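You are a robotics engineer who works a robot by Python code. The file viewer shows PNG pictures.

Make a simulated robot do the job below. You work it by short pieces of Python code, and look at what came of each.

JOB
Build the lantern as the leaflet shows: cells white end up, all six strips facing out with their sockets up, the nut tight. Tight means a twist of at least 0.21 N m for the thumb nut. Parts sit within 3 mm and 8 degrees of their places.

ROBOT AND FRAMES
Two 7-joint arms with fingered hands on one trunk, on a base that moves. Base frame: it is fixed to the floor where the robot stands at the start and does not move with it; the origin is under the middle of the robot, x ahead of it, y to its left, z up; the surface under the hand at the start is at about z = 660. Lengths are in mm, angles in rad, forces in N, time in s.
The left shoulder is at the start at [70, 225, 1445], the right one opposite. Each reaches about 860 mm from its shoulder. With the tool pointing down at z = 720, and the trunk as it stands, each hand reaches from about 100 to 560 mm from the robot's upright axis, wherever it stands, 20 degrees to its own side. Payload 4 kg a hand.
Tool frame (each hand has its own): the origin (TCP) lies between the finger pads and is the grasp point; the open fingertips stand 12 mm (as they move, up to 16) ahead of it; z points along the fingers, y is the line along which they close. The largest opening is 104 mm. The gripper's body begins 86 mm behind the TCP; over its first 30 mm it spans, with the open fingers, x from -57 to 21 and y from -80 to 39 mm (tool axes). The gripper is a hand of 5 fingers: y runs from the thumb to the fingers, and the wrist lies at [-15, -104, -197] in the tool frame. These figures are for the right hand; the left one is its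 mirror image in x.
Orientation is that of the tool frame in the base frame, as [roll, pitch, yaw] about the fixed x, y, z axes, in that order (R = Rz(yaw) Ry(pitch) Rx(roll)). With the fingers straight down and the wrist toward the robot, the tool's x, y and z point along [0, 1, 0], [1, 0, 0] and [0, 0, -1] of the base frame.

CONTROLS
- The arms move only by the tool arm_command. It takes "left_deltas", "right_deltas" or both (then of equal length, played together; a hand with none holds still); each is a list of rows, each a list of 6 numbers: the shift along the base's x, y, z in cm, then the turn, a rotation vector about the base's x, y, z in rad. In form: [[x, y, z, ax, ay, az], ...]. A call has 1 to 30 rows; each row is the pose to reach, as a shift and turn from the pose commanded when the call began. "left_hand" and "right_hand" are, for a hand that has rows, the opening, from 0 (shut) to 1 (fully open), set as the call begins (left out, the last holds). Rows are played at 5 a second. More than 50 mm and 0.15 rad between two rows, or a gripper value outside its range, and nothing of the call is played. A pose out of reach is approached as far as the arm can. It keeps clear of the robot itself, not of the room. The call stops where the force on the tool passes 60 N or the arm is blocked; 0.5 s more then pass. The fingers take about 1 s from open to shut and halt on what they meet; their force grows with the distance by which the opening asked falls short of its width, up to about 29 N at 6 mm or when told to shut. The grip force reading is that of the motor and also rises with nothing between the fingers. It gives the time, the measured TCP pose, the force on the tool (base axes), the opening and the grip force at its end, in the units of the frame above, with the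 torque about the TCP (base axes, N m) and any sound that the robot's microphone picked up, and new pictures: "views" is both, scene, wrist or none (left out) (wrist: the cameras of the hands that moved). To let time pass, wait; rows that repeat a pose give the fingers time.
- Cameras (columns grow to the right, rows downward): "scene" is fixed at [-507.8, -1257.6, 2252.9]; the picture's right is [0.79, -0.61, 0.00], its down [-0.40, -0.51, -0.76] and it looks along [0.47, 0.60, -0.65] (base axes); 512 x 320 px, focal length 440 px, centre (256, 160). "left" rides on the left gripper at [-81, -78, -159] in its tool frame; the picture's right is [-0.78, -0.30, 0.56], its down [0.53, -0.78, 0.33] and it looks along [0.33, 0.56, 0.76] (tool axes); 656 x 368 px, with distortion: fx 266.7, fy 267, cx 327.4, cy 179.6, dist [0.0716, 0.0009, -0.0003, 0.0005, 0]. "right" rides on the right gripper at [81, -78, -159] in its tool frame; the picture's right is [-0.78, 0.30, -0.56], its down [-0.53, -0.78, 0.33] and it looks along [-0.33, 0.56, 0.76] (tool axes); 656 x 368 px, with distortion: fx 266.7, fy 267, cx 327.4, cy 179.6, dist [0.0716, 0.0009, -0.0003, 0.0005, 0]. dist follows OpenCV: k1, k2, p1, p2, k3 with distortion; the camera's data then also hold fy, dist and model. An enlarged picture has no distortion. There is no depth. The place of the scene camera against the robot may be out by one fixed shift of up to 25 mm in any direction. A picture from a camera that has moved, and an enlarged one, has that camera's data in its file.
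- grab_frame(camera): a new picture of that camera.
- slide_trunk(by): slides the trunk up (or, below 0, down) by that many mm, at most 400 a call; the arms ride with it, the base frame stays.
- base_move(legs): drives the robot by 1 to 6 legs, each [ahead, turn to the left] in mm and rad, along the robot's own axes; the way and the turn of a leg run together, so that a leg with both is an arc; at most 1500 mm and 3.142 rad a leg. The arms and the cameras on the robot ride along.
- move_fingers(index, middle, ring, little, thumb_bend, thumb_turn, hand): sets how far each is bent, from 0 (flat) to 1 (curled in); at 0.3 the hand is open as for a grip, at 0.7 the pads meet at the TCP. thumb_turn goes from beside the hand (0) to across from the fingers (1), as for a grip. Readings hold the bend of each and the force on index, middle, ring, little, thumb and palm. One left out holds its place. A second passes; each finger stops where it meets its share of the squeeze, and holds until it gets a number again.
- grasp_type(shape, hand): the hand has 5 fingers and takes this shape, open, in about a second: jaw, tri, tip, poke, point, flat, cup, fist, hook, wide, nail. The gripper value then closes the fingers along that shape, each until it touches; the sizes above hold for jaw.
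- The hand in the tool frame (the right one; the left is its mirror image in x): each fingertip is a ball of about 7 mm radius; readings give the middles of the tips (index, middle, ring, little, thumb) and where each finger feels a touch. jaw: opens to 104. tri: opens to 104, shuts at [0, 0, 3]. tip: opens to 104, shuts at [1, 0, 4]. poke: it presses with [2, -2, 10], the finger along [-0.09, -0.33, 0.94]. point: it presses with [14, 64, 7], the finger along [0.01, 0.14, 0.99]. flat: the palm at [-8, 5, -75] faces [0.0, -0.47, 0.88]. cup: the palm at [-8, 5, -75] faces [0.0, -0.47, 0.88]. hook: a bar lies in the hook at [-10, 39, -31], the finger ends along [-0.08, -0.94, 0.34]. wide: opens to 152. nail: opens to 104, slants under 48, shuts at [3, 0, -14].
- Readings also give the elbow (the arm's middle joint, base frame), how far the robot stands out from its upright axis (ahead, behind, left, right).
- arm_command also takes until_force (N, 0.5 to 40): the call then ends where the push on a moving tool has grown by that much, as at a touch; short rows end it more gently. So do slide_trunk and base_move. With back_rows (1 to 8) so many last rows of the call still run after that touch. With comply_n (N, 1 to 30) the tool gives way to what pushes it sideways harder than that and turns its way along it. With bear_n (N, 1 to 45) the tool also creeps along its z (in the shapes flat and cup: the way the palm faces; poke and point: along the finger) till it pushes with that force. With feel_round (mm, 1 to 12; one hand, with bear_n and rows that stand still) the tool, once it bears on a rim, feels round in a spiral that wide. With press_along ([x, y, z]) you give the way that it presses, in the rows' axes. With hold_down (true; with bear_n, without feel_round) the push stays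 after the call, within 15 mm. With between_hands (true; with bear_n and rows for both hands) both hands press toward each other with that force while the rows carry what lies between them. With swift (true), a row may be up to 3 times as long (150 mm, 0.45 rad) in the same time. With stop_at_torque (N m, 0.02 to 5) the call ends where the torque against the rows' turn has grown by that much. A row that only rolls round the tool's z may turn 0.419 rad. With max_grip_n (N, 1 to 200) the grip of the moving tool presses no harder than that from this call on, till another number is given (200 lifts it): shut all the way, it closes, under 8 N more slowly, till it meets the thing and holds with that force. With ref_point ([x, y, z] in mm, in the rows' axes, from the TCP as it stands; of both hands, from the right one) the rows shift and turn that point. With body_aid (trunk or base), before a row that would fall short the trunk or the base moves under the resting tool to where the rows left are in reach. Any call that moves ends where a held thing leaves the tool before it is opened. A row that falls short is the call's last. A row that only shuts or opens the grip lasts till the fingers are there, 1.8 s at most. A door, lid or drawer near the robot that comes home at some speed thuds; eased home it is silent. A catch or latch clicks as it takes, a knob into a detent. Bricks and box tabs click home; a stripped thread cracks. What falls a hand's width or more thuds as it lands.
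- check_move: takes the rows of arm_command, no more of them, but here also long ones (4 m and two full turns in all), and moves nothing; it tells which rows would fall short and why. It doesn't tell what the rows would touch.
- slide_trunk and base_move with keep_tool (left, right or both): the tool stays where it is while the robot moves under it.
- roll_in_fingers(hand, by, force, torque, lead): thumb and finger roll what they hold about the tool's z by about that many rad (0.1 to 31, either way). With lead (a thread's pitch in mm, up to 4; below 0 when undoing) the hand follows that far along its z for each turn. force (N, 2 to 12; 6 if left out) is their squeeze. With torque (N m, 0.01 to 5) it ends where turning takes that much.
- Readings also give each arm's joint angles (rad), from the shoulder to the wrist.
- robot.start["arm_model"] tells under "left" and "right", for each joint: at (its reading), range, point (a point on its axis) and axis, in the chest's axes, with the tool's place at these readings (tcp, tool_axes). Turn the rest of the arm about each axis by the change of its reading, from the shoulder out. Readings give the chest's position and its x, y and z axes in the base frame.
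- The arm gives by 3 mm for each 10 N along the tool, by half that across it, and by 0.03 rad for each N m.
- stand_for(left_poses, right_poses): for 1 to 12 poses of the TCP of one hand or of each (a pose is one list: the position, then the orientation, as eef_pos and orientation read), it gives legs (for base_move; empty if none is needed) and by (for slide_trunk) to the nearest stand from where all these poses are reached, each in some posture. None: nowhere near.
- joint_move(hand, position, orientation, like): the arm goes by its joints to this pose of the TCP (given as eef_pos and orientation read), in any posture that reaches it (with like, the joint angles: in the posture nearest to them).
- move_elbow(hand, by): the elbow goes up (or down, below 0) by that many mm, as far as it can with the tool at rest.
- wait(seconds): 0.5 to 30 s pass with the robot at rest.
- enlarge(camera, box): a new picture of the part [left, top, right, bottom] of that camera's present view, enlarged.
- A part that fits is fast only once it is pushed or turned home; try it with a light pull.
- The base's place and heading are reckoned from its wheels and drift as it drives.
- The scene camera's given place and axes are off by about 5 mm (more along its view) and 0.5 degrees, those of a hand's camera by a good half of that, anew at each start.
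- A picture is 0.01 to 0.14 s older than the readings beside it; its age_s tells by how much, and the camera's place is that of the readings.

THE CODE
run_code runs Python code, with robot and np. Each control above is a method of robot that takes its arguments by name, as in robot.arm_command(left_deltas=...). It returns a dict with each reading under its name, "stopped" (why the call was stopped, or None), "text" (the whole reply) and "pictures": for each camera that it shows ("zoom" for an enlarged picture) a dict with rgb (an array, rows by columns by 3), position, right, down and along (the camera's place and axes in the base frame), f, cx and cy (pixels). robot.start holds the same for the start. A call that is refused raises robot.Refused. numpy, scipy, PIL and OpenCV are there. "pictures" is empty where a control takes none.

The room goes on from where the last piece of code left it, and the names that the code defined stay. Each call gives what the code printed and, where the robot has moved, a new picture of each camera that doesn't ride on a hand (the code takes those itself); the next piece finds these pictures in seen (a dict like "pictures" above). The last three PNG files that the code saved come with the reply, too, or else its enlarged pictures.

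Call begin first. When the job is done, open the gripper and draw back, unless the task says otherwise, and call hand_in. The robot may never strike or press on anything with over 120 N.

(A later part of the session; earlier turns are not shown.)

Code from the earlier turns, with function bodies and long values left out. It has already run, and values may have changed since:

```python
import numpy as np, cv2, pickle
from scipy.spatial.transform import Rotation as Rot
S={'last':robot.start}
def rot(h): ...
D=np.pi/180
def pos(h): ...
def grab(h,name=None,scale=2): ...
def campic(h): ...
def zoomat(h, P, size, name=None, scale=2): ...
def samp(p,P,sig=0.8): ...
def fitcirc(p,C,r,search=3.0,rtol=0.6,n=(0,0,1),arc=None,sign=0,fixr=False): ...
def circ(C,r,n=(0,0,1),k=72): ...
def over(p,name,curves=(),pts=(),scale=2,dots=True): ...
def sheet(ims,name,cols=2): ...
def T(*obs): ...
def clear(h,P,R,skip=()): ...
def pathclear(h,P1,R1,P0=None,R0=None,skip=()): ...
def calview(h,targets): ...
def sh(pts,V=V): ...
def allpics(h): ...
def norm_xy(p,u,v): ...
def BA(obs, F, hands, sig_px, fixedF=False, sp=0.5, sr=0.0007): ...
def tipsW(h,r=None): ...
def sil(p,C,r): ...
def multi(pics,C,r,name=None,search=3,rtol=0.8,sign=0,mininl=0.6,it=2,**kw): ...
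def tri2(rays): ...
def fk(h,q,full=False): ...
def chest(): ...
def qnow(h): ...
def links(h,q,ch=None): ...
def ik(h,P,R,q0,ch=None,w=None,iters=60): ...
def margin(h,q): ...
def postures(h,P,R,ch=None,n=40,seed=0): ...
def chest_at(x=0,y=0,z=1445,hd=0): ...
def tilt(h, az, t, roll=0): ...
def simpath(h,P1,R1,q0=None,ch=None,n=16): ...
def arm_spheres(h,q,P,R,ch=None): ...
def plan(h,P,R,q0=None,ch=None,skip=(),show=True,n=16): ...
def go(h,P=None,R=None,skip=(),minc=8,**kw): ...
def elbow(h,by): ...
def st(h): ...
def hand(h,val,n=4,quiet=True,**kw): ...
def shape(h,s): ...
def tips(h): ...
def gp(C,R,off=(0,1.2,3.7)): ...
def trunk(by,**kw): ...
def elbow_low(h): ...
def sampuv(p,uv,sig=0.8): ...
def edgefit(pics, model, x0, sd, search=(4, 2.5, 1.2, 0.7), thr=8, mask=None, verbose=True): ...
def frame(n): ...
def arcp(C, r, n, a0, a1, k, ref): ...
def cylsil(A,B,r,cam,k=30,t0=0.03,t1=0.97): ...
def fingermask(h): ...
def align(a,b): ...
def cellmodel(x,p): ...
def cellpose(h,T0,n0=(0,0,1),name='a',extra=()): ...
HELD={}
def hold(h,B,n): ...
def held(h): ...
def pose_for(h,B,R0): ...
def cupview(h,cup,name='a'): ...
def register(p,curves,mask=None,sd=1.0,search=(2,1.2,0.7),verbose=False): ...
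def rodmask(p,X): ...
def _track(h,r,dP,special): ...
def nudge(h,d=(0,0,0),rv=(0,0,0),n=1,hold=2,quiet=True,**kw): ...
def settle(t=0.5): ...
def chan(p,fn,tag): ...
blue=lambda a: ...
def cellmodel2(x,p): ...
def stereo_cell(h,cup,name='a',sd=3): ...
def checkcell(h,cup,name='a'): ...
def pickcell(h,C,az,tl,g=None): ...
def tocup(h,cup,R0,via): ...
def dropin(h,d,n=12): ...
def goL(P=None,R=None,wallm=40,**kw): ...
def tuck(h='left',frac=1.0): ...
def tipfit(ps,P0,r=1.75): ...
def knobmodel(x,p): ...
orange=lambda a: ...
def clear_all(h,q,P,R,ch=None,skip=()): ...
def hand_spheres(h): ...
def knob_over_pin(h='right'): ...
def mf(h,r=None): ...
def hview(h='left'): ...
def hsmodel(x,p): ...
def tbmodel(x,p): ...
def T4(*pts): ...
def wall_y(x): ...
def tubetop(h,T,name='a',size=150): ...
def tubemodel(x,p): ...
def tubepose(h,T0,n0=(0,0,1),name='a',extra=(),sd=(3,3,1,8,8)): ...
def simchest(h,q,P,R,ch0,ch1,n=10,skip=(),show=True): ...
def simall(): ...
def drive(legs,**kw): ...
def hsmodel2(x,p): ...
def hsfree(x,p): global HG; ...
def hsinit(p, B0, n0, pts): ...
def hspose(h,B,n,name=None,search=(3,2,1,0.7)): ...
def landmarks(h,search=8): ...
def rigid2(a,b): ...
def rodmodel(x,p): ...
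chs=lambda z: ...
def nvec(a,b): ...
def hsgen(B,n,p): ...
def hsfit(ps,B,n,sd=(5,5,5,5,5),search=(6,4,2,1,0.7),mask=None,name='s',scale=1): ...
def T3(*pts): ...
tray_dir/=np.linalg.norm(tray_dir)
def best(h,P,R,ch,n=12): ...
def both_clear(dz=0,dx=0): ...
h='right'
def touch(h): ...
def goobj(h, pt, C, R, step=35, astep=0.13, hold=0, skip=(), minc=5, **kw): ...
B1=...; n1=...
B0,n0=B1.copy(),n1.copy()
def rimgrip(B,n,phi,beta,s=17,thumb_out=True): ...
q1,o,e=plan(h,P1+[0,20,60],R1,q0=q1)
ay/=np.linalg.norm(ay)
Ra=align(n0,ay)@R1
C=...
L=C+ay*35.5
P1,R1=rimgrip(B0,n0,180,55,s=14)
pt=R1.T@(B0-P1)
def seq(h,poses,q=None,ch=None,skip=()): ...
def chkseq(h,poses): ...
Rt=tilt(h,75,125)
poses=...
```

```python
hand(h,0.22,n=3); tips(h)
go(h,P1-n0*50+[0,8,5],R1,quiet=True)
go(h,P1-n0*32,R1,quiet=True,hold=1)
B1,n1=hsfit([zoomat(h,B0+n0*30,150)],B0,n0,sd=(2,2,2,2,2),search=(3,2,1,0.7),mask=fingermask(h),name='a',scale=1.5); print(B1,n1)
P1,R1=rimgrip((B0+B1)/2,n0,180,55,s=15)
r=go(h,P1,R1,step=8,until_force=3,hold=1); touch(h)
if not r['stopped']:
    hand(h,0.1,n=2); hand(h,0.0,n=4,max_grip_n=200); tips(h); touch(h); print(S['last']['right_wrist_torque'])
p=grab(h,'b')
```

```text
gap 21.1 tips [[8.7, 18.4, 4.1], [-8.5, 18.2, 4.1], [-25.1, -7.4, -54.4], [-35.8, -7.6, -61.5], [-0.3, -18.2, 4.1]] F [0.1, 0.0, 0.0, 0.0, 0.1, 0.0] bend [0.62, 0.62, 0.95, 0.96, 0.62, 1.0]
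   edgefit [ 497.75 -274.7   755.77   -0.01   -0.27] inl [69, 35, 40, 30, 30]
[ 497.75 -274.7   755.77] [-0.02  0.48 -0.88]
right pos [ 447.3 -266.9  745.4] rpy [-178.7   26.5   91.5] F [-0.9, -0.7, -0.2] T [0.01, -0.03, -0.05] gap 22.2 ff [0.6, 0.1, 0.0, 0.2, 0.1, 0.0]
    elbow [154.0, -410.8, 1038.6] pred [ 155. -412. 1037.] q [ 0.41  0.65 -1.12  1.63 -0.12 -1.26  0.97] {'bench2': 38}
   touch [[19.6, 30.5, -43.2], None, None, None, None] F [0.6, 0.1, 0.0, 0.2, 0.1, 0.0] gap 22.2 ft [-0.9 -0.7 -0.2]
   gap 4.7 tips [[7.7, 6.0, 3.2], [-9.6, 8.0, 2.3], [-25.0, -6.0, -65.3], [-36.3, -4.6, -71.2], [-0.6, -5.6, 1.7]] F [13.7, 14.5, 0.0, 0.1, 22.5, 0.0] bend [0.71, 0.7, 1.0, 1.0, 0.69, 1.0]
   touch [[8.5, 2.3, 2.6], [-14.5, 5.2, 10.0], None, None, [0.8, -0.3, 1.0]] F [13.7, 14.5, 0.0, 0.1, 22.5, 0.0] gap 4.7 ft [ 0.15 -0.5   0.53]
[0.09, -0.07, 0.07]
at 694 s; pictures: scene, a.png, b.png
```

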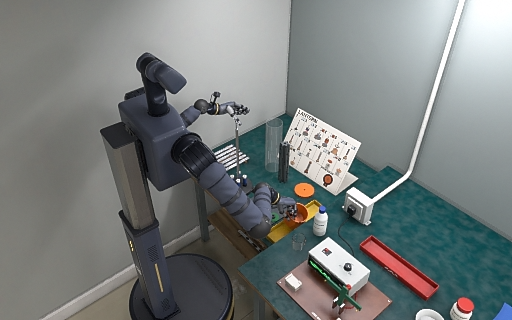

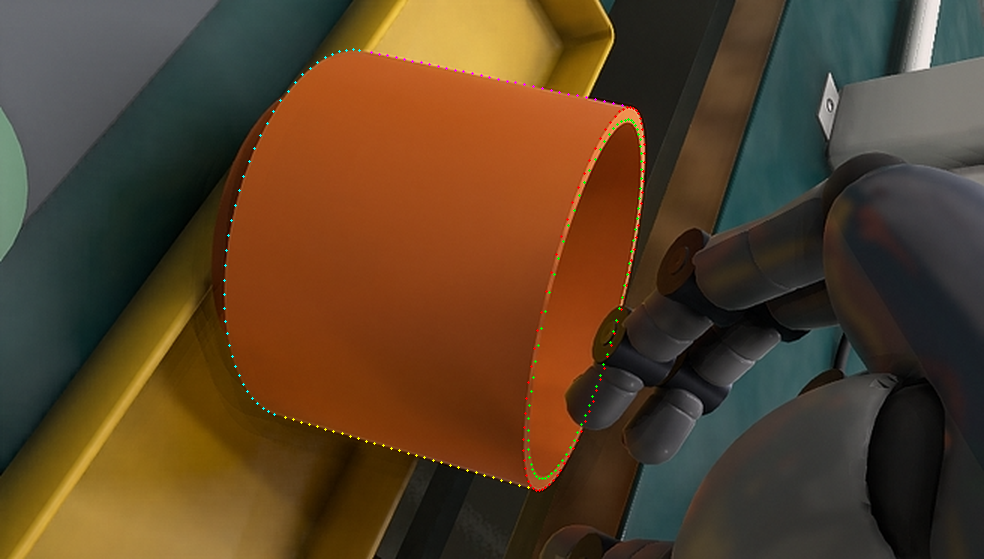

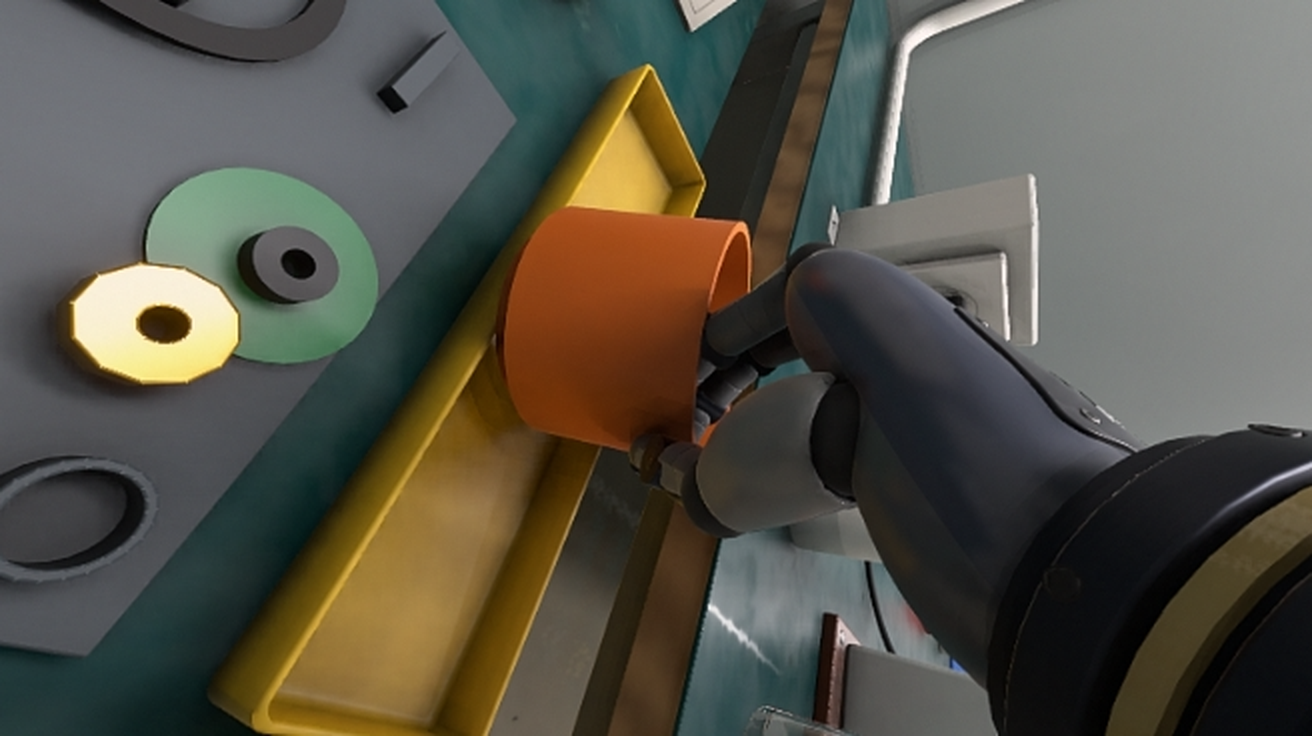

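```python
def hsnow(h,B,n,name=None,sd=(4,4,4,4,4),search=(8,5,3,1.5,0.8)):
    p=zoomat(h,B+n*38,150); B_,n_=hsfit([p],B,n,sd=sd,search=search,mask=fingermask(h),name=name,scale=1.5); hold(h,B_,n_)
    print('   in tool',HELD[h][0],HELD[h][1],'t',S['last']['clock']); return B_,n_
Bc,nc=hsnow(h,B1,n1)
nudge(h,(0,3,16),n=3,hold=2); touch(h)
Bc,nc=hsnow(h,*held(h)); settle(5); touch(h)
Bc,nc=hsnow(h,*held(h)); settle(5); touch(h)
Bc,nc=hsnow(h,*held(h),name='a'); tips(h)
```

```text
edgefit [ 495.6  -271.55  759.09    0.07    8.38] inl [39, 29, 40, 30, 17]
   in tool [-11.03  46.75  -9.46] [0.73 0.01 0.69] t 693.9
   touch [[8.0, 1.0, 2.0], [-10.5, 3.7, 6.2], None, None, [-1.0, -0.2, 2.0]] F [12.8, 10.7, 0.0, 0.0, 23.3, 0.0] gap 2.4 ft [-0.23  0.13  0.09]
   edgefit [ 494.62 -261.12  773.75   -8.59    3.79] inl [12, 11, 22, 29, 1]
   in tool [ -3.56  45.88 -11.53] [ 0.67 -0.14  0.73] t 698.4
   touch [[7.0, 2.2, 1.8], [-12.1, 3.0, 6.4], None, None, [0.2, 0.4, 2.4]] F [13.5, 11.9, 0.0, 0.0, 23.9, 0.0] gap 2.0 ft [ 0.03 -0.2  -1.18]
   edgefit [ 499.17 -267.88  767.73   -0.78    0.33] inl [37, 20, 39, 30, 15]
   in tool [-7.11 50.43 -3.21] [ 0.67 -0.16  0.73] t 705.5
   touch [[7.2, 2.1, 1.8], [-12.1, 2.9, 5.9], None, None, [0.4, 0.5, 2.5]] F [14.7, 13.0, 0.1, 0.0, 24.7, 0.1] gap 2.2 ft [-0.03  0.19 -1.16]
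   edgefit [ 498.96 -267.85  767.87    0.44    0.13] inl [39, 21, 40, 30, 16]
   in tool [-7.14 50.22 -3.35] [ 0.67 -0.15  0.73] t 711.4
   gap 2.2 tips [[7.5, 5.9, 3.1], [-8.8, 6.7, 1.3], [-25.0, -6.0, -65.3], [-36.3, -4.6, -71.2], [0.8, -4.0, 1.0]] F [14.7, 13.0, 0.1, 0.0, 24.7, 0.1] bend [0.71, 0.71, 1.0, 1.0, 0.69, 1.0]
at 711 s; pictures: scene, a.png
```

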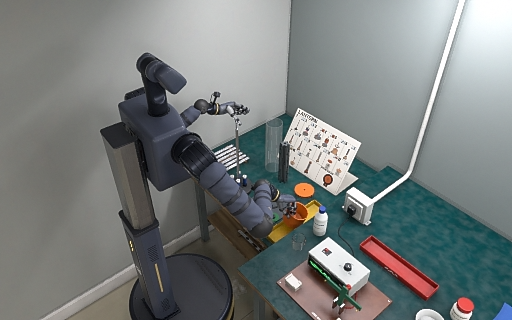

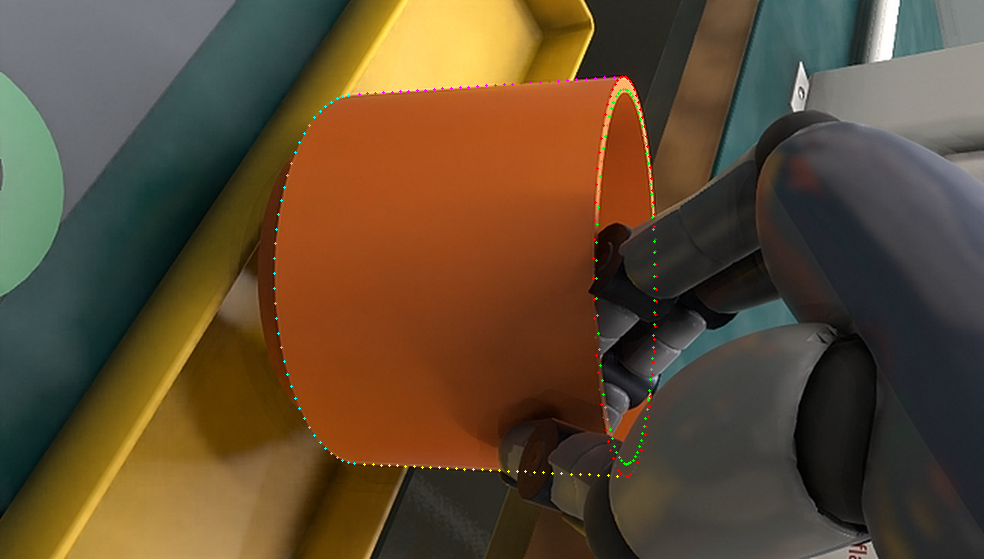

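```python
h='right'
nt=np.array([0.72,0.10,0.69]); nt/=np.linalg.norm(nt)
Rt=tilt(h,78,135); pt=HELD[h][0]
posesR=[(pos(h)+[0,15,55],rot(h)),([440,-170,850],tilt(h,90,20)),([430,-120,875],tilt(h,86,60)),([420,-80,905],tilt(h,82,100)),([410,-50,935],Rt)]
q=seq(h,posesR); print(chkseq(h,posesR))
c,A=chest(); chH=(c+[0,0,140],A)
q=seq(h,[([400,-30,1135],Rt),(np.array([429.6,110.8,1110])-Rt@pt,Rt),(np.array([429.6,110.8,1030])-Rt@pt,Rt)],q=q,ch=chH,skip=('rod',))
q=seq(h,[(np.array([429.6,110.8,890])-Rt@pt,Rt)],q=q,skip=('rod',))
print('left')
RL=tilt('left',-45,45)
q=seq('left',[([520,230,1130],rot('left')),([410,150,1150],RL)],skip=())
q=seq('left',[([412,130,1270],RL),([429.6,110.8,1110],RL)],q=q,ch=chH,skip=('rod',))
q=seq('left',[([429.6,110.8,968],RL),([429.6,110.8,760],RL)],q=q,skip=('rod',))
```

```text
plan right [ 448.55 -248.8   817.74] q [ 0.47  0.69 -1.11  1.84 -0.03 -1.45  0.9 ] elb [ 166. -424. 1052.] err 0.000 marg 0.55 {'bench2': 50}
plan right [ 440 -170  850] q [ 0.31  0.87 -0.86  1.95  0.43 -0.83  1.1 ] elb [ 118. -469. 1073.] err 0.000 marg 0.55 {}
plan right [ 430 -120  875] q [ 0.26  0.93 -0.97  1.8   0.86 -0.05  1.14] elb [ 101. -481. 1083.] err 0.000 marg 0.56 {}
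plan right [420 -80 905] q [ 0.35  0.76 -1.29  1.49  0.84  0.76  1.53] elb [ 128. -439. 1047.] err 0.000 marg 0.71 {'glass': 52}
plan right [410 -50 935] q [ 0.29  0.4  -1.27  1.15  0.84  1.31  1.79] elb [ 133. -338.  987.] err 0.000 marg 0.70 {'glass': 60, 'table': 68}
every row is in reach
right fingertips at the last pose, as now bent (base frame): [[414.0, -55.0, 943.0], [418.0, -44.0, 930.0], [398.0, -77.0, 872.0], [399.0, -73.0, 859.0], [404.0, -49.0, 936.0]]
plan right [ 400  -30 1135] q [ 0.27  0.48 -1.23  1.45  0.89  1.14  1.63] elb [ 123. -363. 1135.] err 0.000 marg 0.70 {}
plan right [ 379.92  118.62 1117.42] q [ 0.27  0.09 -1.29  1.16  0.84  1.16  1.51] elb [ 131. -236. 1107.] err 0.000 marg 0.49 {}
plan right [ 379.92  118.62 1037.42] q [ 0.3  -0.13 -1.34  0.57  0.79  1.44  1.75] elb [ 141. -166. 1115.] err 0.000 marg 0.27 {}
plan right [379.92 118.62 897.42] q [ 0.3  -0.13 -1.34  0.57  0.79  1.44  1.75] elb [ 141. -166.  975.] err 0.000 marg 0.27 {'cells': 41, 'table': 37}
left
plan left [ 520  230 1130] q [ 0.21  0.44  0.11  2.25  0.58 -1.29  1.25] elb [125. 367. 998.] err 0.000 marg 0.26 {'wall': 32}
plan left [ 410  150 1150] q [ 2.32  0.76 -2.34  2.49  0.77 -1.23  2.98] elb [ 236.  439. 1443.] err 0.151 marg 0.02 {'rod': 44, 'wall': -127}
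plan left [ 412  130 1270] q [ 2.02  0.75 -2.12  2.49  0.67 -1.44  2.98] elb [ 276.  434. 1525.] err 0.127 marg 0.02 {'wall': -38}
plan left [ 429.6  110.8 1110. ] q [ 1.3   0.74 -2.07  2.33 -0.01 -1.56  2.98] elb [ 287.  432. 1347.] err 0.000 marg 0.02 {'wall': -34}
plan left [429.6 110.8 968. ] q [ 1.3   0.74 -2.07  2.33 -0.01 -1.56  2.98] elb [ 286.  432. 1206.] err 0.000 marg 0.02 {'wall': -30}
plan left [429.6 110.8 760. ] q [ 0.62  0.63 -1.75  1.7  -0.48 -1.21  2.98] elb [ 201.  401. 1055.] err 0.000 marg 0.02 {'base': 49, 'cells': 7, 'wall': -30}
at 714 s; pictures: scene
```

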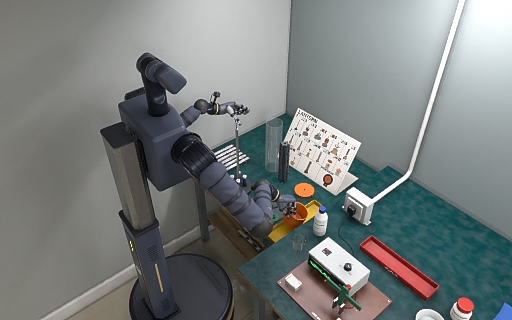

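```python
RL=tilt('left',-85,48)
def chz(z,dx=0): c,A=chest(); return (np.array([c[0]+dx,c[1],z]),A)
ch1=chz(1400)
q=seq('left',[([500,230,1180],tilt('left',-65,52)),([440,170,1230],RL),([428,135,1240],RL),([429.6,110.8,1190],RL)],ch=ch1,skip=('rod',))
ch2=chz(1190)
q=seq('left',[([429.6,110.8,978],RL),([429.6,110.8,860],RL),([429.6,110.8,760],RL)],q=q,ch=ch2,skip=('rod',))
print('right')
q=seq(h,posesR)
q=seq(h,[([400,-30,1135],Rt),(np.array([429.6,110.8,1110])-Rt@pt,Rt)],q=q,ch=ch1,skip=('rod',))
q=seq(h,[(np.array([429.6,110.8,900])-Rt@pt,Rt),(np.array([429.6,110.8,870])-Rt@pt,Rt),(np.array([410,40,870])-Rt@pt,Rt)],q=q,ch=ch2,skip=('rod',))
```

```text
plan left [ 500  230 1180] q [ 0.07  0.56  0.1   2.18  0.76 -1.13  1.07] elb [  82.  400. 1123.] err 0.000 marg 0.34 {'wall': -2}
plan left [ 440  170 1230] q [ 0.19  0.68  0.04  2.3   1.07 -1.3   0.98] elb [ 112.  432. 1153.] err 0.000 marg 0.22 {'wall': -33}
plan left [ 428  135 1240] q [ 0.26  0.64 -0.06  2.37  0.97 -1.35  1.1 ] elb [ 130.  419. 1148.] err 0.000 marg 0.14 {'wall': -33}
plan left [ 429.6  110.8 1190. ] q [ 0.15  0.57 -0.15  2.34  0.82 -1.24  1.04] elb [ 105.  399. 1127.] err 0.000 marg 0.14 {'wall': -20}
plan left [429.6 110.8 978. ] q [ 0.15  0.57 -0.16  2.34  0.82 -1.24  1.04] elb [104. 399. 917.] err 0.000 marg 0.17 {'wall': -1}
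plan left [429.6 110.8 860. ] q [-0.08  0.53 -0.22  2.14  0.75 -0.9   0.81] elb [ 40. 386. 902.] err 0.000 marg 0.17 {'wall': 0}
plan left [429.6 110.8 760. ] q [-0.12  0.5  -0.31  1.87  0.83 -0.62  0.6 ] elb [ 25. 377. 897.] err 0.000 marg 0.38 {'base': 48, 'cells': 7, 'table': 69, 'wall': 11}
right
plan right [ 448.55 -248.8   817.74] q [ 0.47  0.69 -1.11  1.84 -0.03 -1.45  0.9 ] elb [ 166. -424. 1052.] err 0.000 marg 0.55 {'bench2': 50}
plan right [ 440 -170  850] q [ 0.31  0.87 -0.86  1.95  0.43 -0.83  1.1 ] elb [ 118. -469. 1073.] err 0.000 marg 0.55 {}
plan right [ 430 -120  875] q [ 0.26  0.93 -0.97  1.8   0.86 -0.05  1.14] elb [ 101. -481. 1083.] err 0.000 marg 0.56 {}
plan right [420 -80 905] q [ 0.35  0.76 -1.29  1.49  0.84  0.76  1.53] elb [ 128. -439. 1047.] err 0.000 marg 0.71 {'glass': 52}
plan right [410 -50 935] q [ 0.29  0.4  -1.27  1.15  0.84  1.31  1.79] elb [ 133. -338.  987.] err 0.000 marg 0.70 {'glass': 60, 'table': 68}
plan right [ 400  -30 1135] q [ 0.26  0.52 -1.21  1.55  0.92  1.09  1.59] elb [ 122. -373. 1116.] err 0.000 marg 0.70 {}
plan right [ 379.92  118.62 1117.42] q [ 0.26  0.12 -1.28  1.27  0.87  1.09  1.45] elb [ 130. -247. 1083.] err 0.000 marg 0.52 {}
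plan right [379.92 118.62 907.42] q [ 0.26  0.12 -1.28  1.27  0.87  1.09  1.45] elb [ 130. -247.  873.] err 0.000 marg 0.52 {'cells': 51, 'table': 46}
plan right [379.92 118.62 877.42] q [ 0.27  0.08 -1.3   1.12  0.84  1.18  1.52] elb [ 133. -233.  873.] err 0.000 marg 0.48 {'base': 63, 'cells': 21, 'table': 19}
plan right [360.32  47.82 877.42] q [ 0.22  0.29 -1.29  1.33  0.85  1.19  1.53] elb [ 113. -302.  877.] err 0.000 marg 0.48 {'base': 63, 'cells': 21, 'table': 19}
at 714 s; pictures: none, as the robot has not moved
```

```python
for i,(P,R) in enumerate(posesR[:3]):
    go(h,P,R,step=25,astep=0.10,quiet=True); touch(h)
st(h); Bc,nc=hsnow(h,*held(h),name='a',sd=(6,6,6,8,8),search=(12,8,5,3,1.5,0.8)); print(Bc,nc)
```

```text
touch [[7.5, 2.5, 1.7], [-12.6, 2.7, 5.7], None, None, [0.9, 0.4, 2.0]] F [15.6, 12.5, 0.1, 0.0, 25.6, 0.0] gap 2.2 ft [-0.2  0.3 -0.2]
   touch [[7.0, 1.6, 1.4], [-11.5, 0.6, 4.6], None, None, [1.0, -0.3, 1.7]] F [16.0, 10.1, 0.0, 0.0, 24.8, 0.0] gap 2.5 ft [ 1.5 -0.6 -0.9]
   touch [[9.2, 3.1, 2.9], [-7.5, -1.3, 0.5], None, None, [2.4, -0.3, 1.6]] F [19.6, 6.6, 0.0, 0.0, 25.5, 0.1] gap 2.3 ft [ 0.1  0.3 -0.7]
    right q [ 0.26  0.93 -0.97  1.8   0.86 -0.06  1.13] elbow [101.7, -482.4, 1082.7] out [636.0, 270.0, 395.0, 559.0] chest [-29.7, -0.7, 1283.6]
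   edgefit [ 475.86 -136.7   864.75   10.45    8.49] inl [37, 23, 31, 30, 13]
   in tool [-15.85  47.02  -6.69] [0.56 0.03 0.83] t 721.5
[ 475.86 -136.7   864.75] [0.1  0.99 0.06]
at 722 s; pictures: scene, a.png
```

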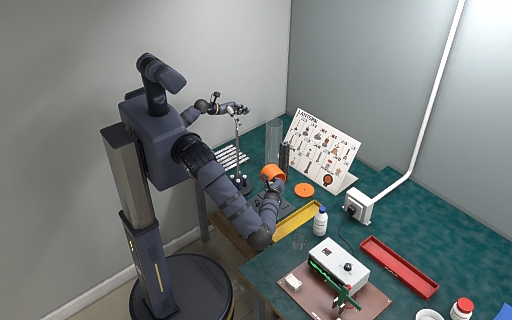

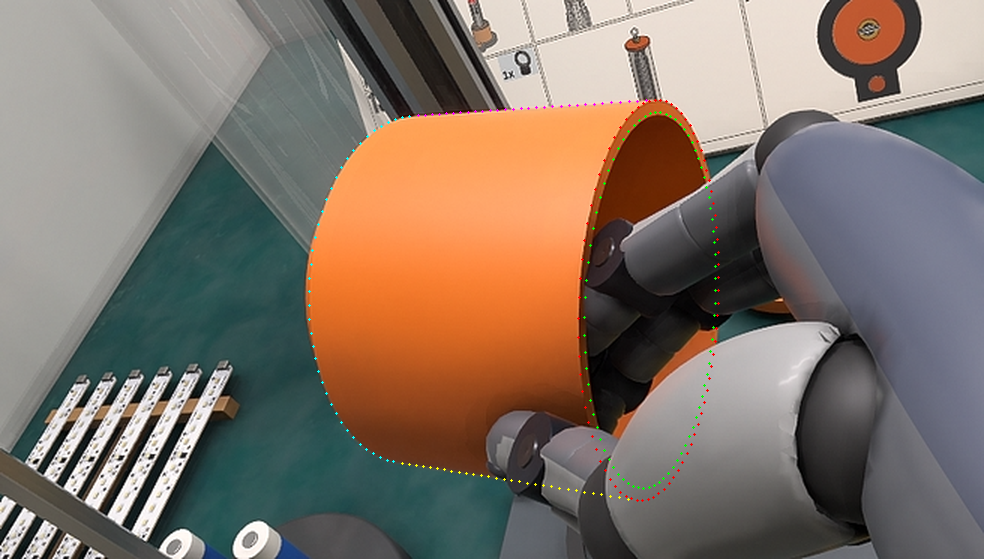

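```python
Rt=tilt(h,78,144)
for i,(P,R) in enumerate([([420,-80,915],tilt(h,82,105)),([405,-50,965],Rt)]):
    go(h,P,R,step=30,astep=0.12,quiet=True); touch(h)
st(h); Bc,nc=hsnow(h,*held(h),name='a',sd=(6,6,6,8,8),search=(12,8,5,3,1.5,0.8)); print(Bc,nc)
```

```text
touch [[7.0, 1.7, 2.1], [-8.1, 2.7, 2.7], None, None, [-1.5, 0.4, 1.9]] F [14.8, 8.8, 0.0, 0.0, 23.8, 0.0] gap 3.1 ft [ 0.6 -0.7 -2.2]
   touch [[7.0, 1.0, 2.6], [-6.8, 3.2, 1.9], None, None, [-1.6, -0.1, 1.2]] F [13.0, 12.2, 0.0, 0.0, 25.4, 0.0] gap 2.9 ft [-0.2 -0.9 -1. ]
    right q [ 0.28  0.37 -1.24  1.19  0.85  1.38  1.84] elbow [130.9, -326.2, 983.1] out [636.0, 270.0, 395.0, 405.0] chest [-29.8, -0.7, 1283.6]
   edgefit [453.28 -63.73 956.06  -9.41   4.62] inl [45, 27, 33, 29, 14]
   in tool [-2.5  50.36 -9.04] [ 0.51 -0.15  0.85] t 727.5
[453.28 -63.73 956.06] [-0.13  0.1   0.99]
at 728 s; pictures: scene, a.png
```

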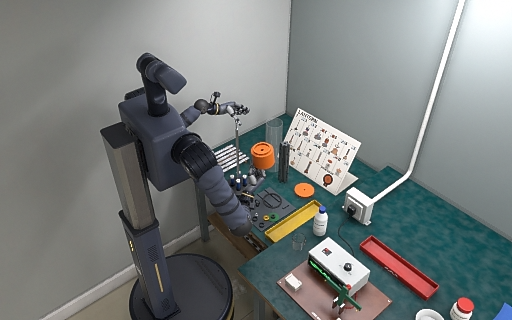

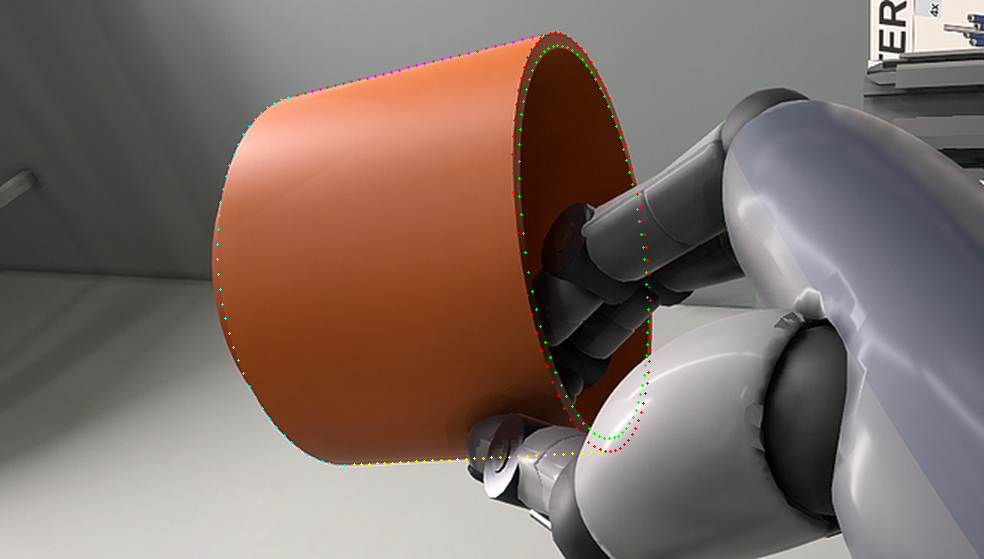

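```python
P,R=pose_for(h,[450,-65,960],rot(h)); go(h,P,R,quiet=True,hold=1)
Bc,nc=hsnow(h,*held(h)); print(Bc,nc)
trunk(115); st('left')
goL([500,230,1190],tilt('left',-62,52),quiet=True)
goL([436,150,1262],tilt('left',-80,45),hold=1)
Bc,nc=hsnow(h,*held(h)); print(Bc,nc); touch(h)
l=grab('left','a')
```

```text
edgefit [445.98 -51.51 951.64  12.12  -1.85] inl [35, 19, 40, 29, 11]
   in tool [-17.61  44.94 -10.08] [0.51 0.06 0.86] t 730.5
[445.98 -51.51 951.64] [ 0.21 -0.03  0.98]
left pos [ 545.8  213.9 1120.6] rpy [179.6  57.9 124.5] F [-0.2, -0.7, 0.7] T [0.02, 0.01, 0.02] gap 96.9 ff [0.0, 0.0, 0.0, 0.0, 0.0, 0.1]
right pos [ 403.1  -51.4 1091.5] rpy [-10.  -31.1 -96.3] F [-0.1, -0.2, -2.0] T [0.01, 0.08, 0.02] gap 2.4 ff [16.2, 7.7, 0.0, 0.0, 23.1, 0.0]
   chest [-27.5, -0.2, 1399.0] [-893.0, 47.0]
    left q [ 0.04  0.33  0.02  2.02  0.47 -0.92  1.11] elbow [77.7, 332.4, 1089.6] out [636.0, 270.0, 395.0, 414.0] chest [-27.5, -0.2, 1399.0]
    tuck [  81.  356. 1098.] -> [  85.7  311.6 1080.2] tcp off [ 1.1 -1.8 -0.7]
    tuck [ 132.  360. 1109.] -> [ 149.5  290.5 1093.1] tcp off [ 1.3 -0.9  0.5]
left pos [ 434.9  148.7 1260.6] rpy [-179.9   45.   100. ] F [0.0, -0.4, -0.3] T [0.01, 0.04, 0.01] gap 96.9 ff [0.1, 0.0, 0.1, 0.0, 0.0, 0.0]
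    elbow [172.1, 328.8, 1115.3] pred [ 183.  294. 1107.] q [ 0.37  0.32  0.09  2.4   0.8  -1.75  0.97] {}
   edgefit [ 447.06  -60.54 1067.6    -2.05   -1.26] inl [44, 28, 35, 30, 13]
   in tool [ -9.27  47.71 -13.85] [0.54 0.03 0.84] t 741.6
[ 447.06  -60.54 1067.6 ] [ 0.18 -0.05  0.98]
   touch [[7.8, 2.0, 2.9], [-11.5, 3.2, 6.4], None, None, [-0.1, -0.7, 0.5]] F [16.4, 9.1, 0.1, 0.0, 23.8, 0.1] gap 2.4 ft [ 0.3  1.2 -1.8]
at 743 s; pictures: scene, a.png
```

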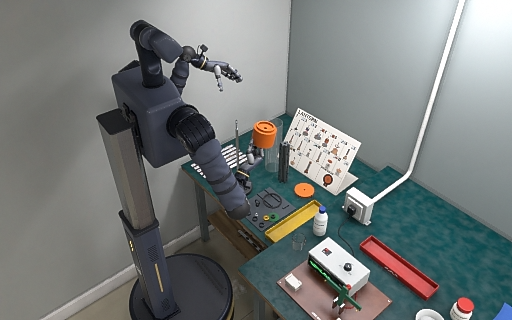

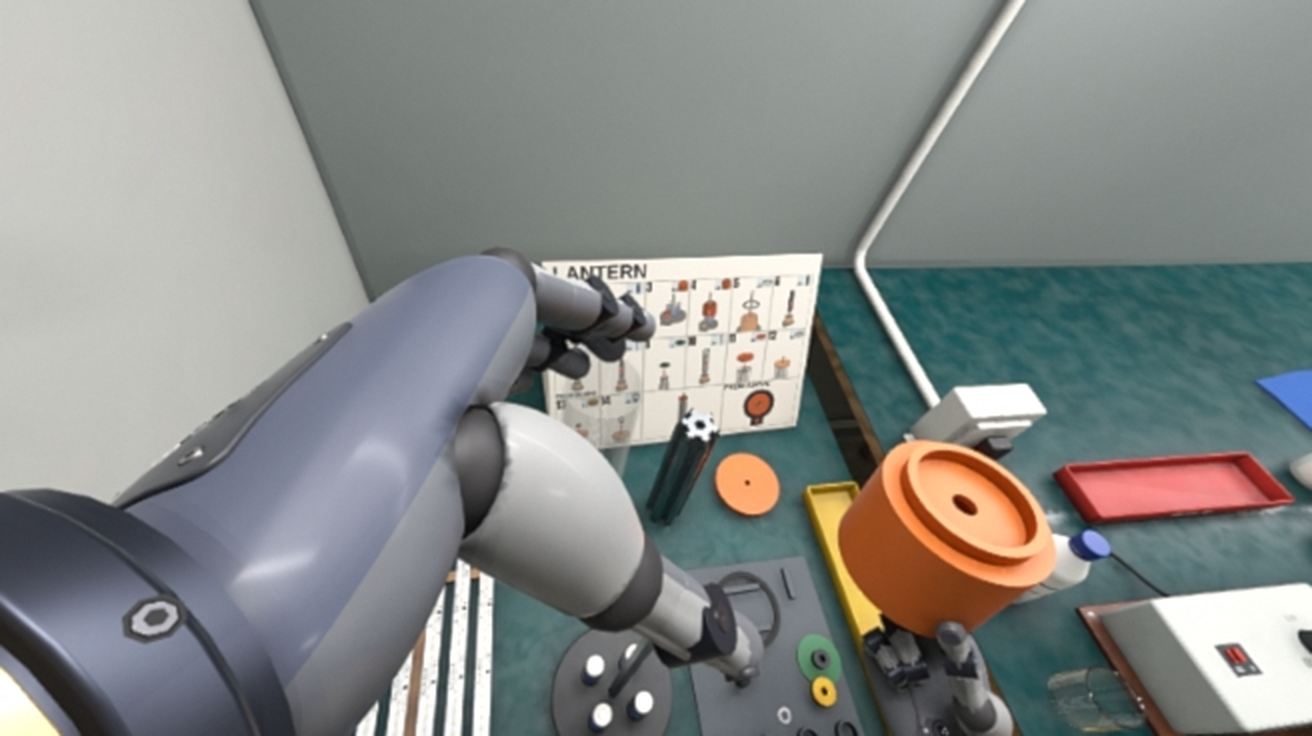

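```python
def hs2(B,n,name='a',sd=(6,6,6,8,8),search=(10,6,3,1.5,0.8),hh='right'):
    pr=zoomat('right',B+n*38,150); pl=zoomat('left',B+n*55,150)
    mr,ml=fingermask('right'),fingermask('left')
    B_,n_=hsfit([pr,pl],B,n,sd=sd,search=search,mask=lambda p,X: mr(p,X)|ml(p,X),name=name,scale=1.4); hold(hh,B_,n_)
    print('   B',B_,'n',n_,'in tool',HELD[hh][0],HELD[hh][1],'t',S['last']['clock']); return B_,n_
Bc,nc=hs2(*held(h))
```

```text
edgefit [ 446.48  -60.52 1067.34    0.53    0.13] inl [43, 15, 39, 29, 13, 69, 58, 70, 25, 18, 25]
   B [ 446.48  -60.52 1067.34] n [ 0.19 -0.05  0.98] in tool [ -9.36  47.19 -14.18] [0.53 0.04 0.85] t 741.6
at 745 s; pictures: a.png
```

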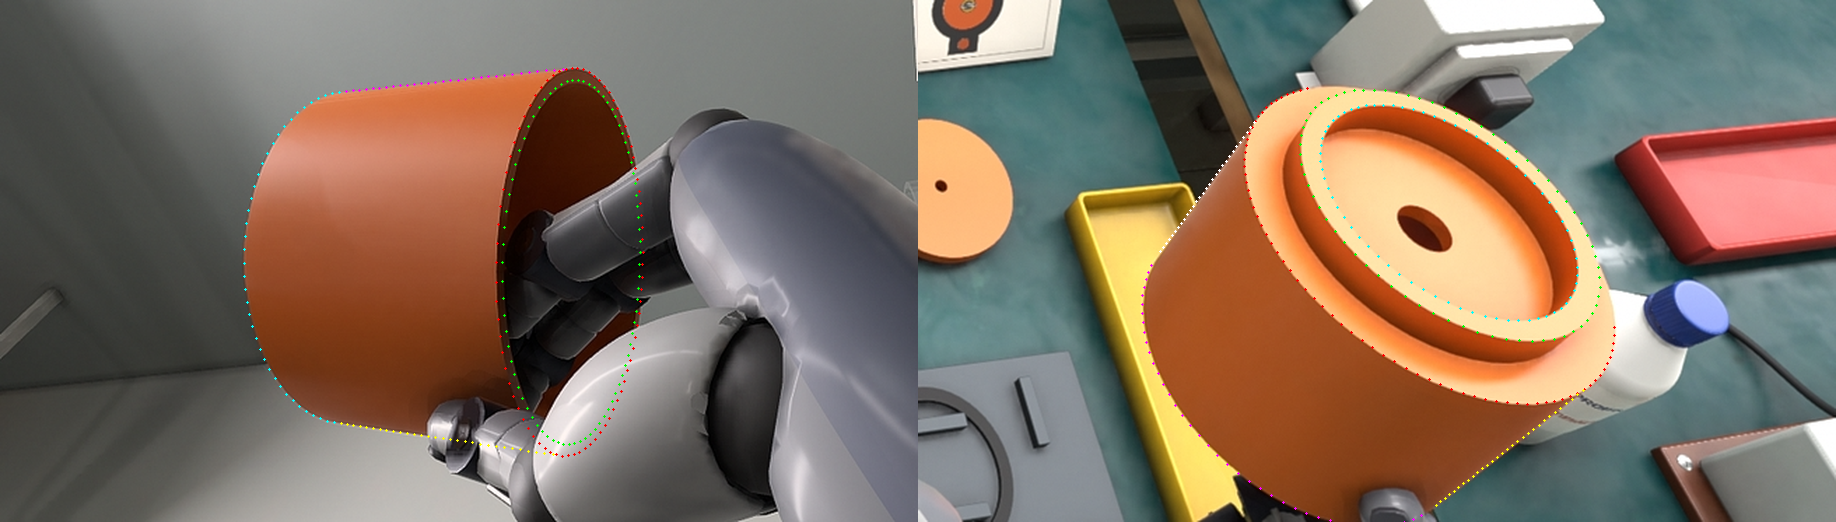

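```python
ROD=np.array([429.6,110.8,1094.5])
def hpose(h,H,n):
    R=align(rot(h)@HELD[h][1],n)@rot(h); return np.array(H,float)-R@(HELD[h][0]+72*HELD[h][1]),R
nW=np.array([0.055,-0.012,1]); nW/=np.linalg.norm(nW)
shape('left','tri')
goL([442,170,1245],tilt('left',-80,45),quiet=True)
hand('left',0.35,n=2)
P,R=hpose(h,[425,0,1184],nW); go(h,P,R,quiet=True,step=30,hold=1); touch(h)
Bc,nc=hs2(*held(h),name=None)
P,R=hpose(h,[420,70,1184],nW); go(h,P,R,quiet=True,step=25,skip=('rod',)); 
P,R=hpose(h,[426,108,1184],nW); go(h,P,R,quiet=True,step=12,skip=('rod',),until_force=3,hold=1); touch(h); st(h)
Bc,nc=hs2(*held(h),name='a')
l=grab('left','b'); r_=grab('right','c')
```

```text
touch [[7.9, 1.6, 2.9], [-10.0, 1.9, 6.0], None, None, [1.3, -0.4, 1.5]] F [15.7, 8.0, 0.1, 0.0, 23.4, 0.0] gap 2.4 ft [ 0.3  0.2 -1.1]
   edgefit [ 420.44    0.4  1112.42   -0.89    0.42] inl [44, 26, 23, 18, 0, 37, 61, 69, 10, 2, 15]
   B [ 420.44    0.4  1112.42] n [ 0.04 -0.    1.  ] in tool [ -9.25  46.92 -14.02] [0.53 0.03 0.85] t 752.2
   touch [[6.1, 3.1, 3.1], [-6.7, 1.3, 3.2], None, None, [-0.3, -0.3, 1.4]] F [14.5, 9.3, 0.0, 0.0, 23.4, 0.0] gap 2.0 ft [-0.6  0.2  0.2]
    right q [ 0.28  0.01 -1.29  1.14  0.86  1.29  1.61] elbow [133.5, -207.5, 1078.5] out [527.0, 270.0, 402.0, 308.0] chest [-29.5, 0.3, 1398.2]
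   edgefit [ 421.27  113.85 1107.06    6.75    2.42] inl [25, 39, 9, 1, 0, 48, 39, 54, 10, 14, 0]
   B [ 421.27  113.85 1107.06] n [0.17 0.03 0.98] in tool [-16.11  45.12 -15.84] [0.47 0.13 0.87] t 755.5
at 756 s; pictures: scene, a.png, b.png, c.png
```

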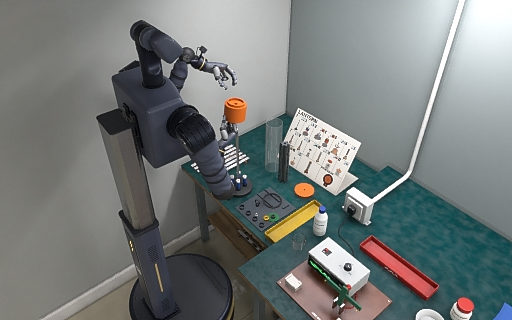

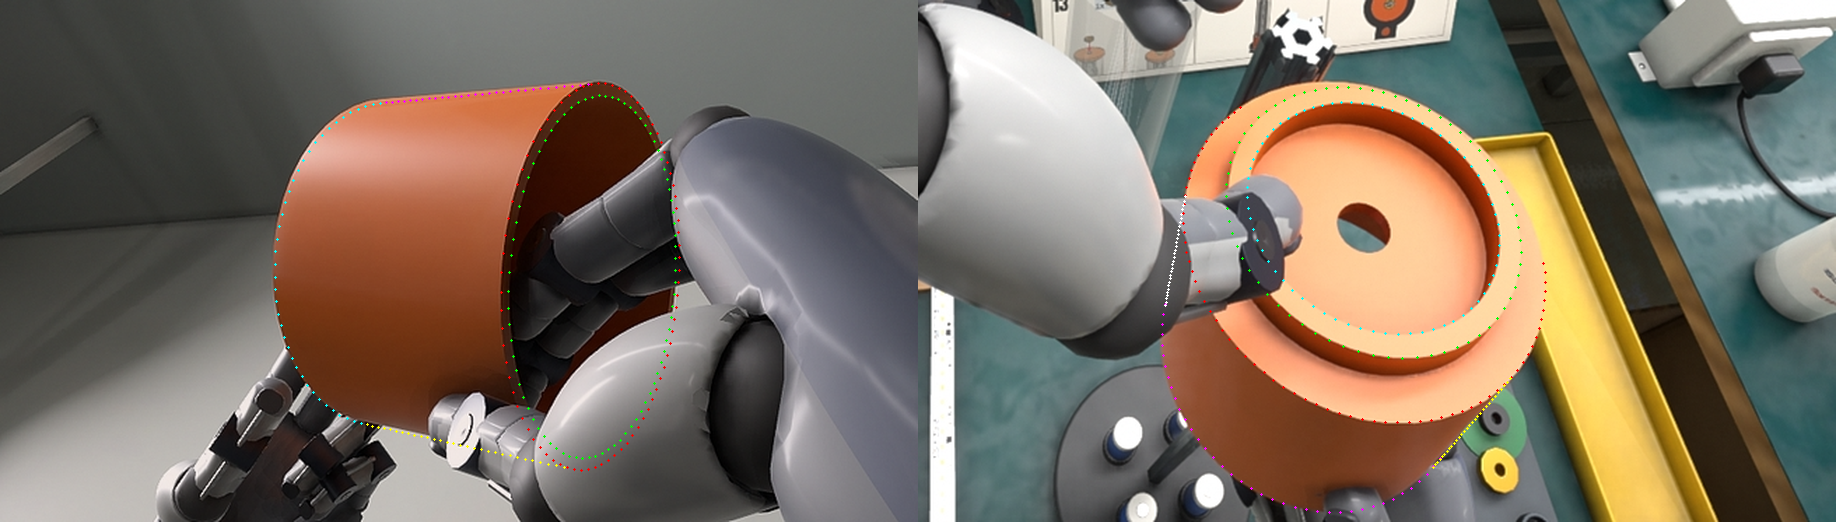

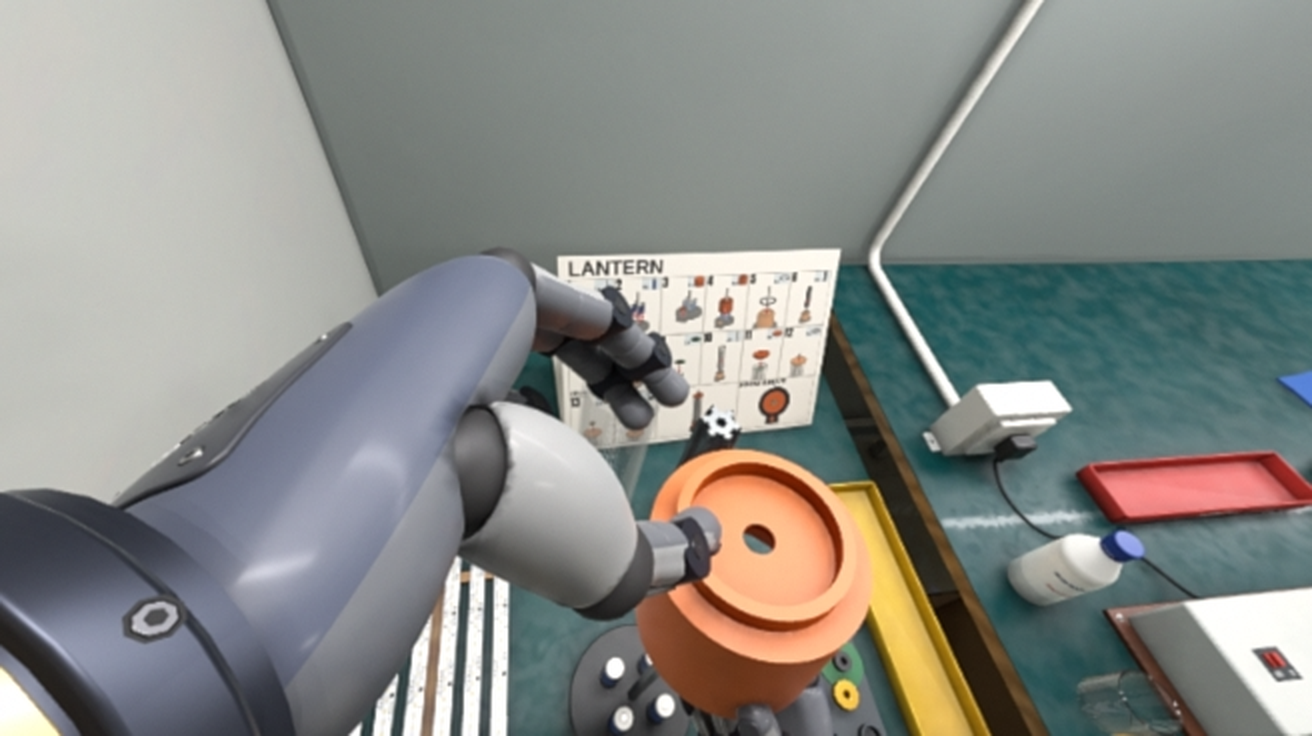

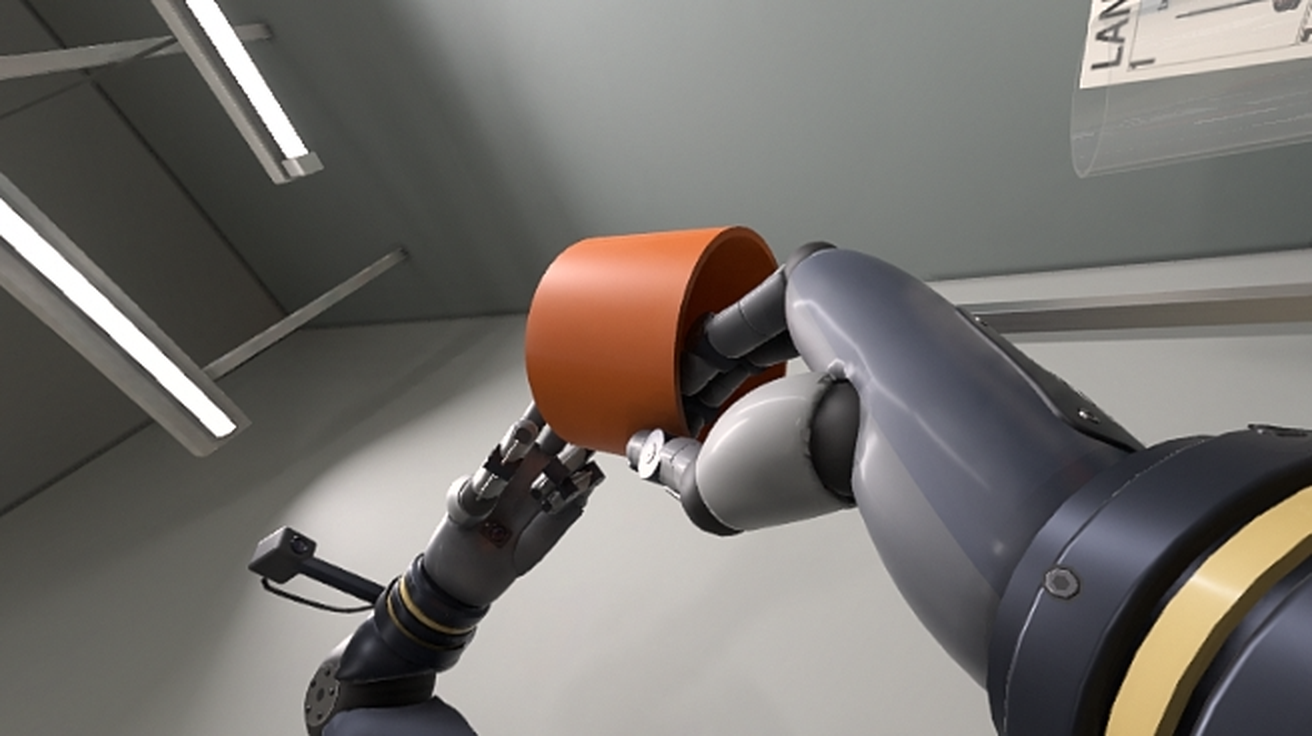

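```python
Bc,nc=hs2(*held(h),name=None,search=(6,3,1.5,0.8))
print('hole',Bc+72*nc)
nW=np.array([0.08,-0.012,1]); nW/=np.linalg.norm(nW)
P,R=hpose(h,[429,110.8,1184],nW); print(P-pos(h)); go(h,P,R,quiet=True,step=6,astep=0.03,skip=('rod',),hold=1); touch(h)
r=trunk(-65,until_force=3); touch(h)
Bc,nc=hs2(*held(h),name='a'); print('hole',Bc+72*nc)
```

```text
edgefit [ 421.23  113.86 1107.04    0.01    0.02] inl [25, 39, 7, 1, 0, 45, 33, 54, 5, 10, 0]
   B [ 421.23  113.86 1107.04] n [0.17 0.03 0.98] in tool [-16.12  45.08 -15.86] [0.47 0.13 0.87] t 755.5
hole [ 433.57  116.32 1177.93]
[ 0.08 -2.96  1.14]
   touch [[6.2, 3.6, 2.5], [-7.3, 1.0, 2.9], None, None, [0.0, -0.5, 1.3]] F [14.6, 9.6, 0.1, 0.1, 23.7, 0.1] gap 2.0 ft [ 0.8 -0.2 -1.8]
left pos [ 441.2  168.9 1179. ] rpy [-179.9   45.   100.1] F [-0.5, 0.5, 0.7] T [0.0, 0.03, 0.03] gap 37.0 ff [0.0, 0.1, 0.0, 0.0, 0.0, 0.0]
right pos [ 377.9  114.9 1064.7] rpy [   3.7  -28.6 -103.5] F [0.2, -0.5, -1.5] T [0.01, 0.03, -0.02] gap 2.0 ff [15.4, 14.9, 0.1, 0.0, 27.7, 0.0]
   chest [-28.4, -0.2, 1335.3] [-828.0, 112.0]
   touch [[13.0, 0.8, 2.3], [-11.9, 5.1, 7.5], None, None, [0.9, 0.9, 1.3]] F [15.4, 14.9, 0.1, 0.0, 27.7, 0.0] gap 2.0 ft [ 0.2 -0.5 -1.5]
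   edgefit [ 425.37  100.89 1046.15   -2.05    5.16] inl [11, 14, 1, 24, 0, 15, 13, 6, 1, 5, 0]
   B [ 425.37  100.89 1046.15] n [0.04 0.08 1.  ] in tool [ -7.32  48.9  -21.5 ] [0.4  0.08 0.91] t 761.7
hole [ 428.27  106.81 1117.85]
at 762 s; pictures: scene, a.png
```

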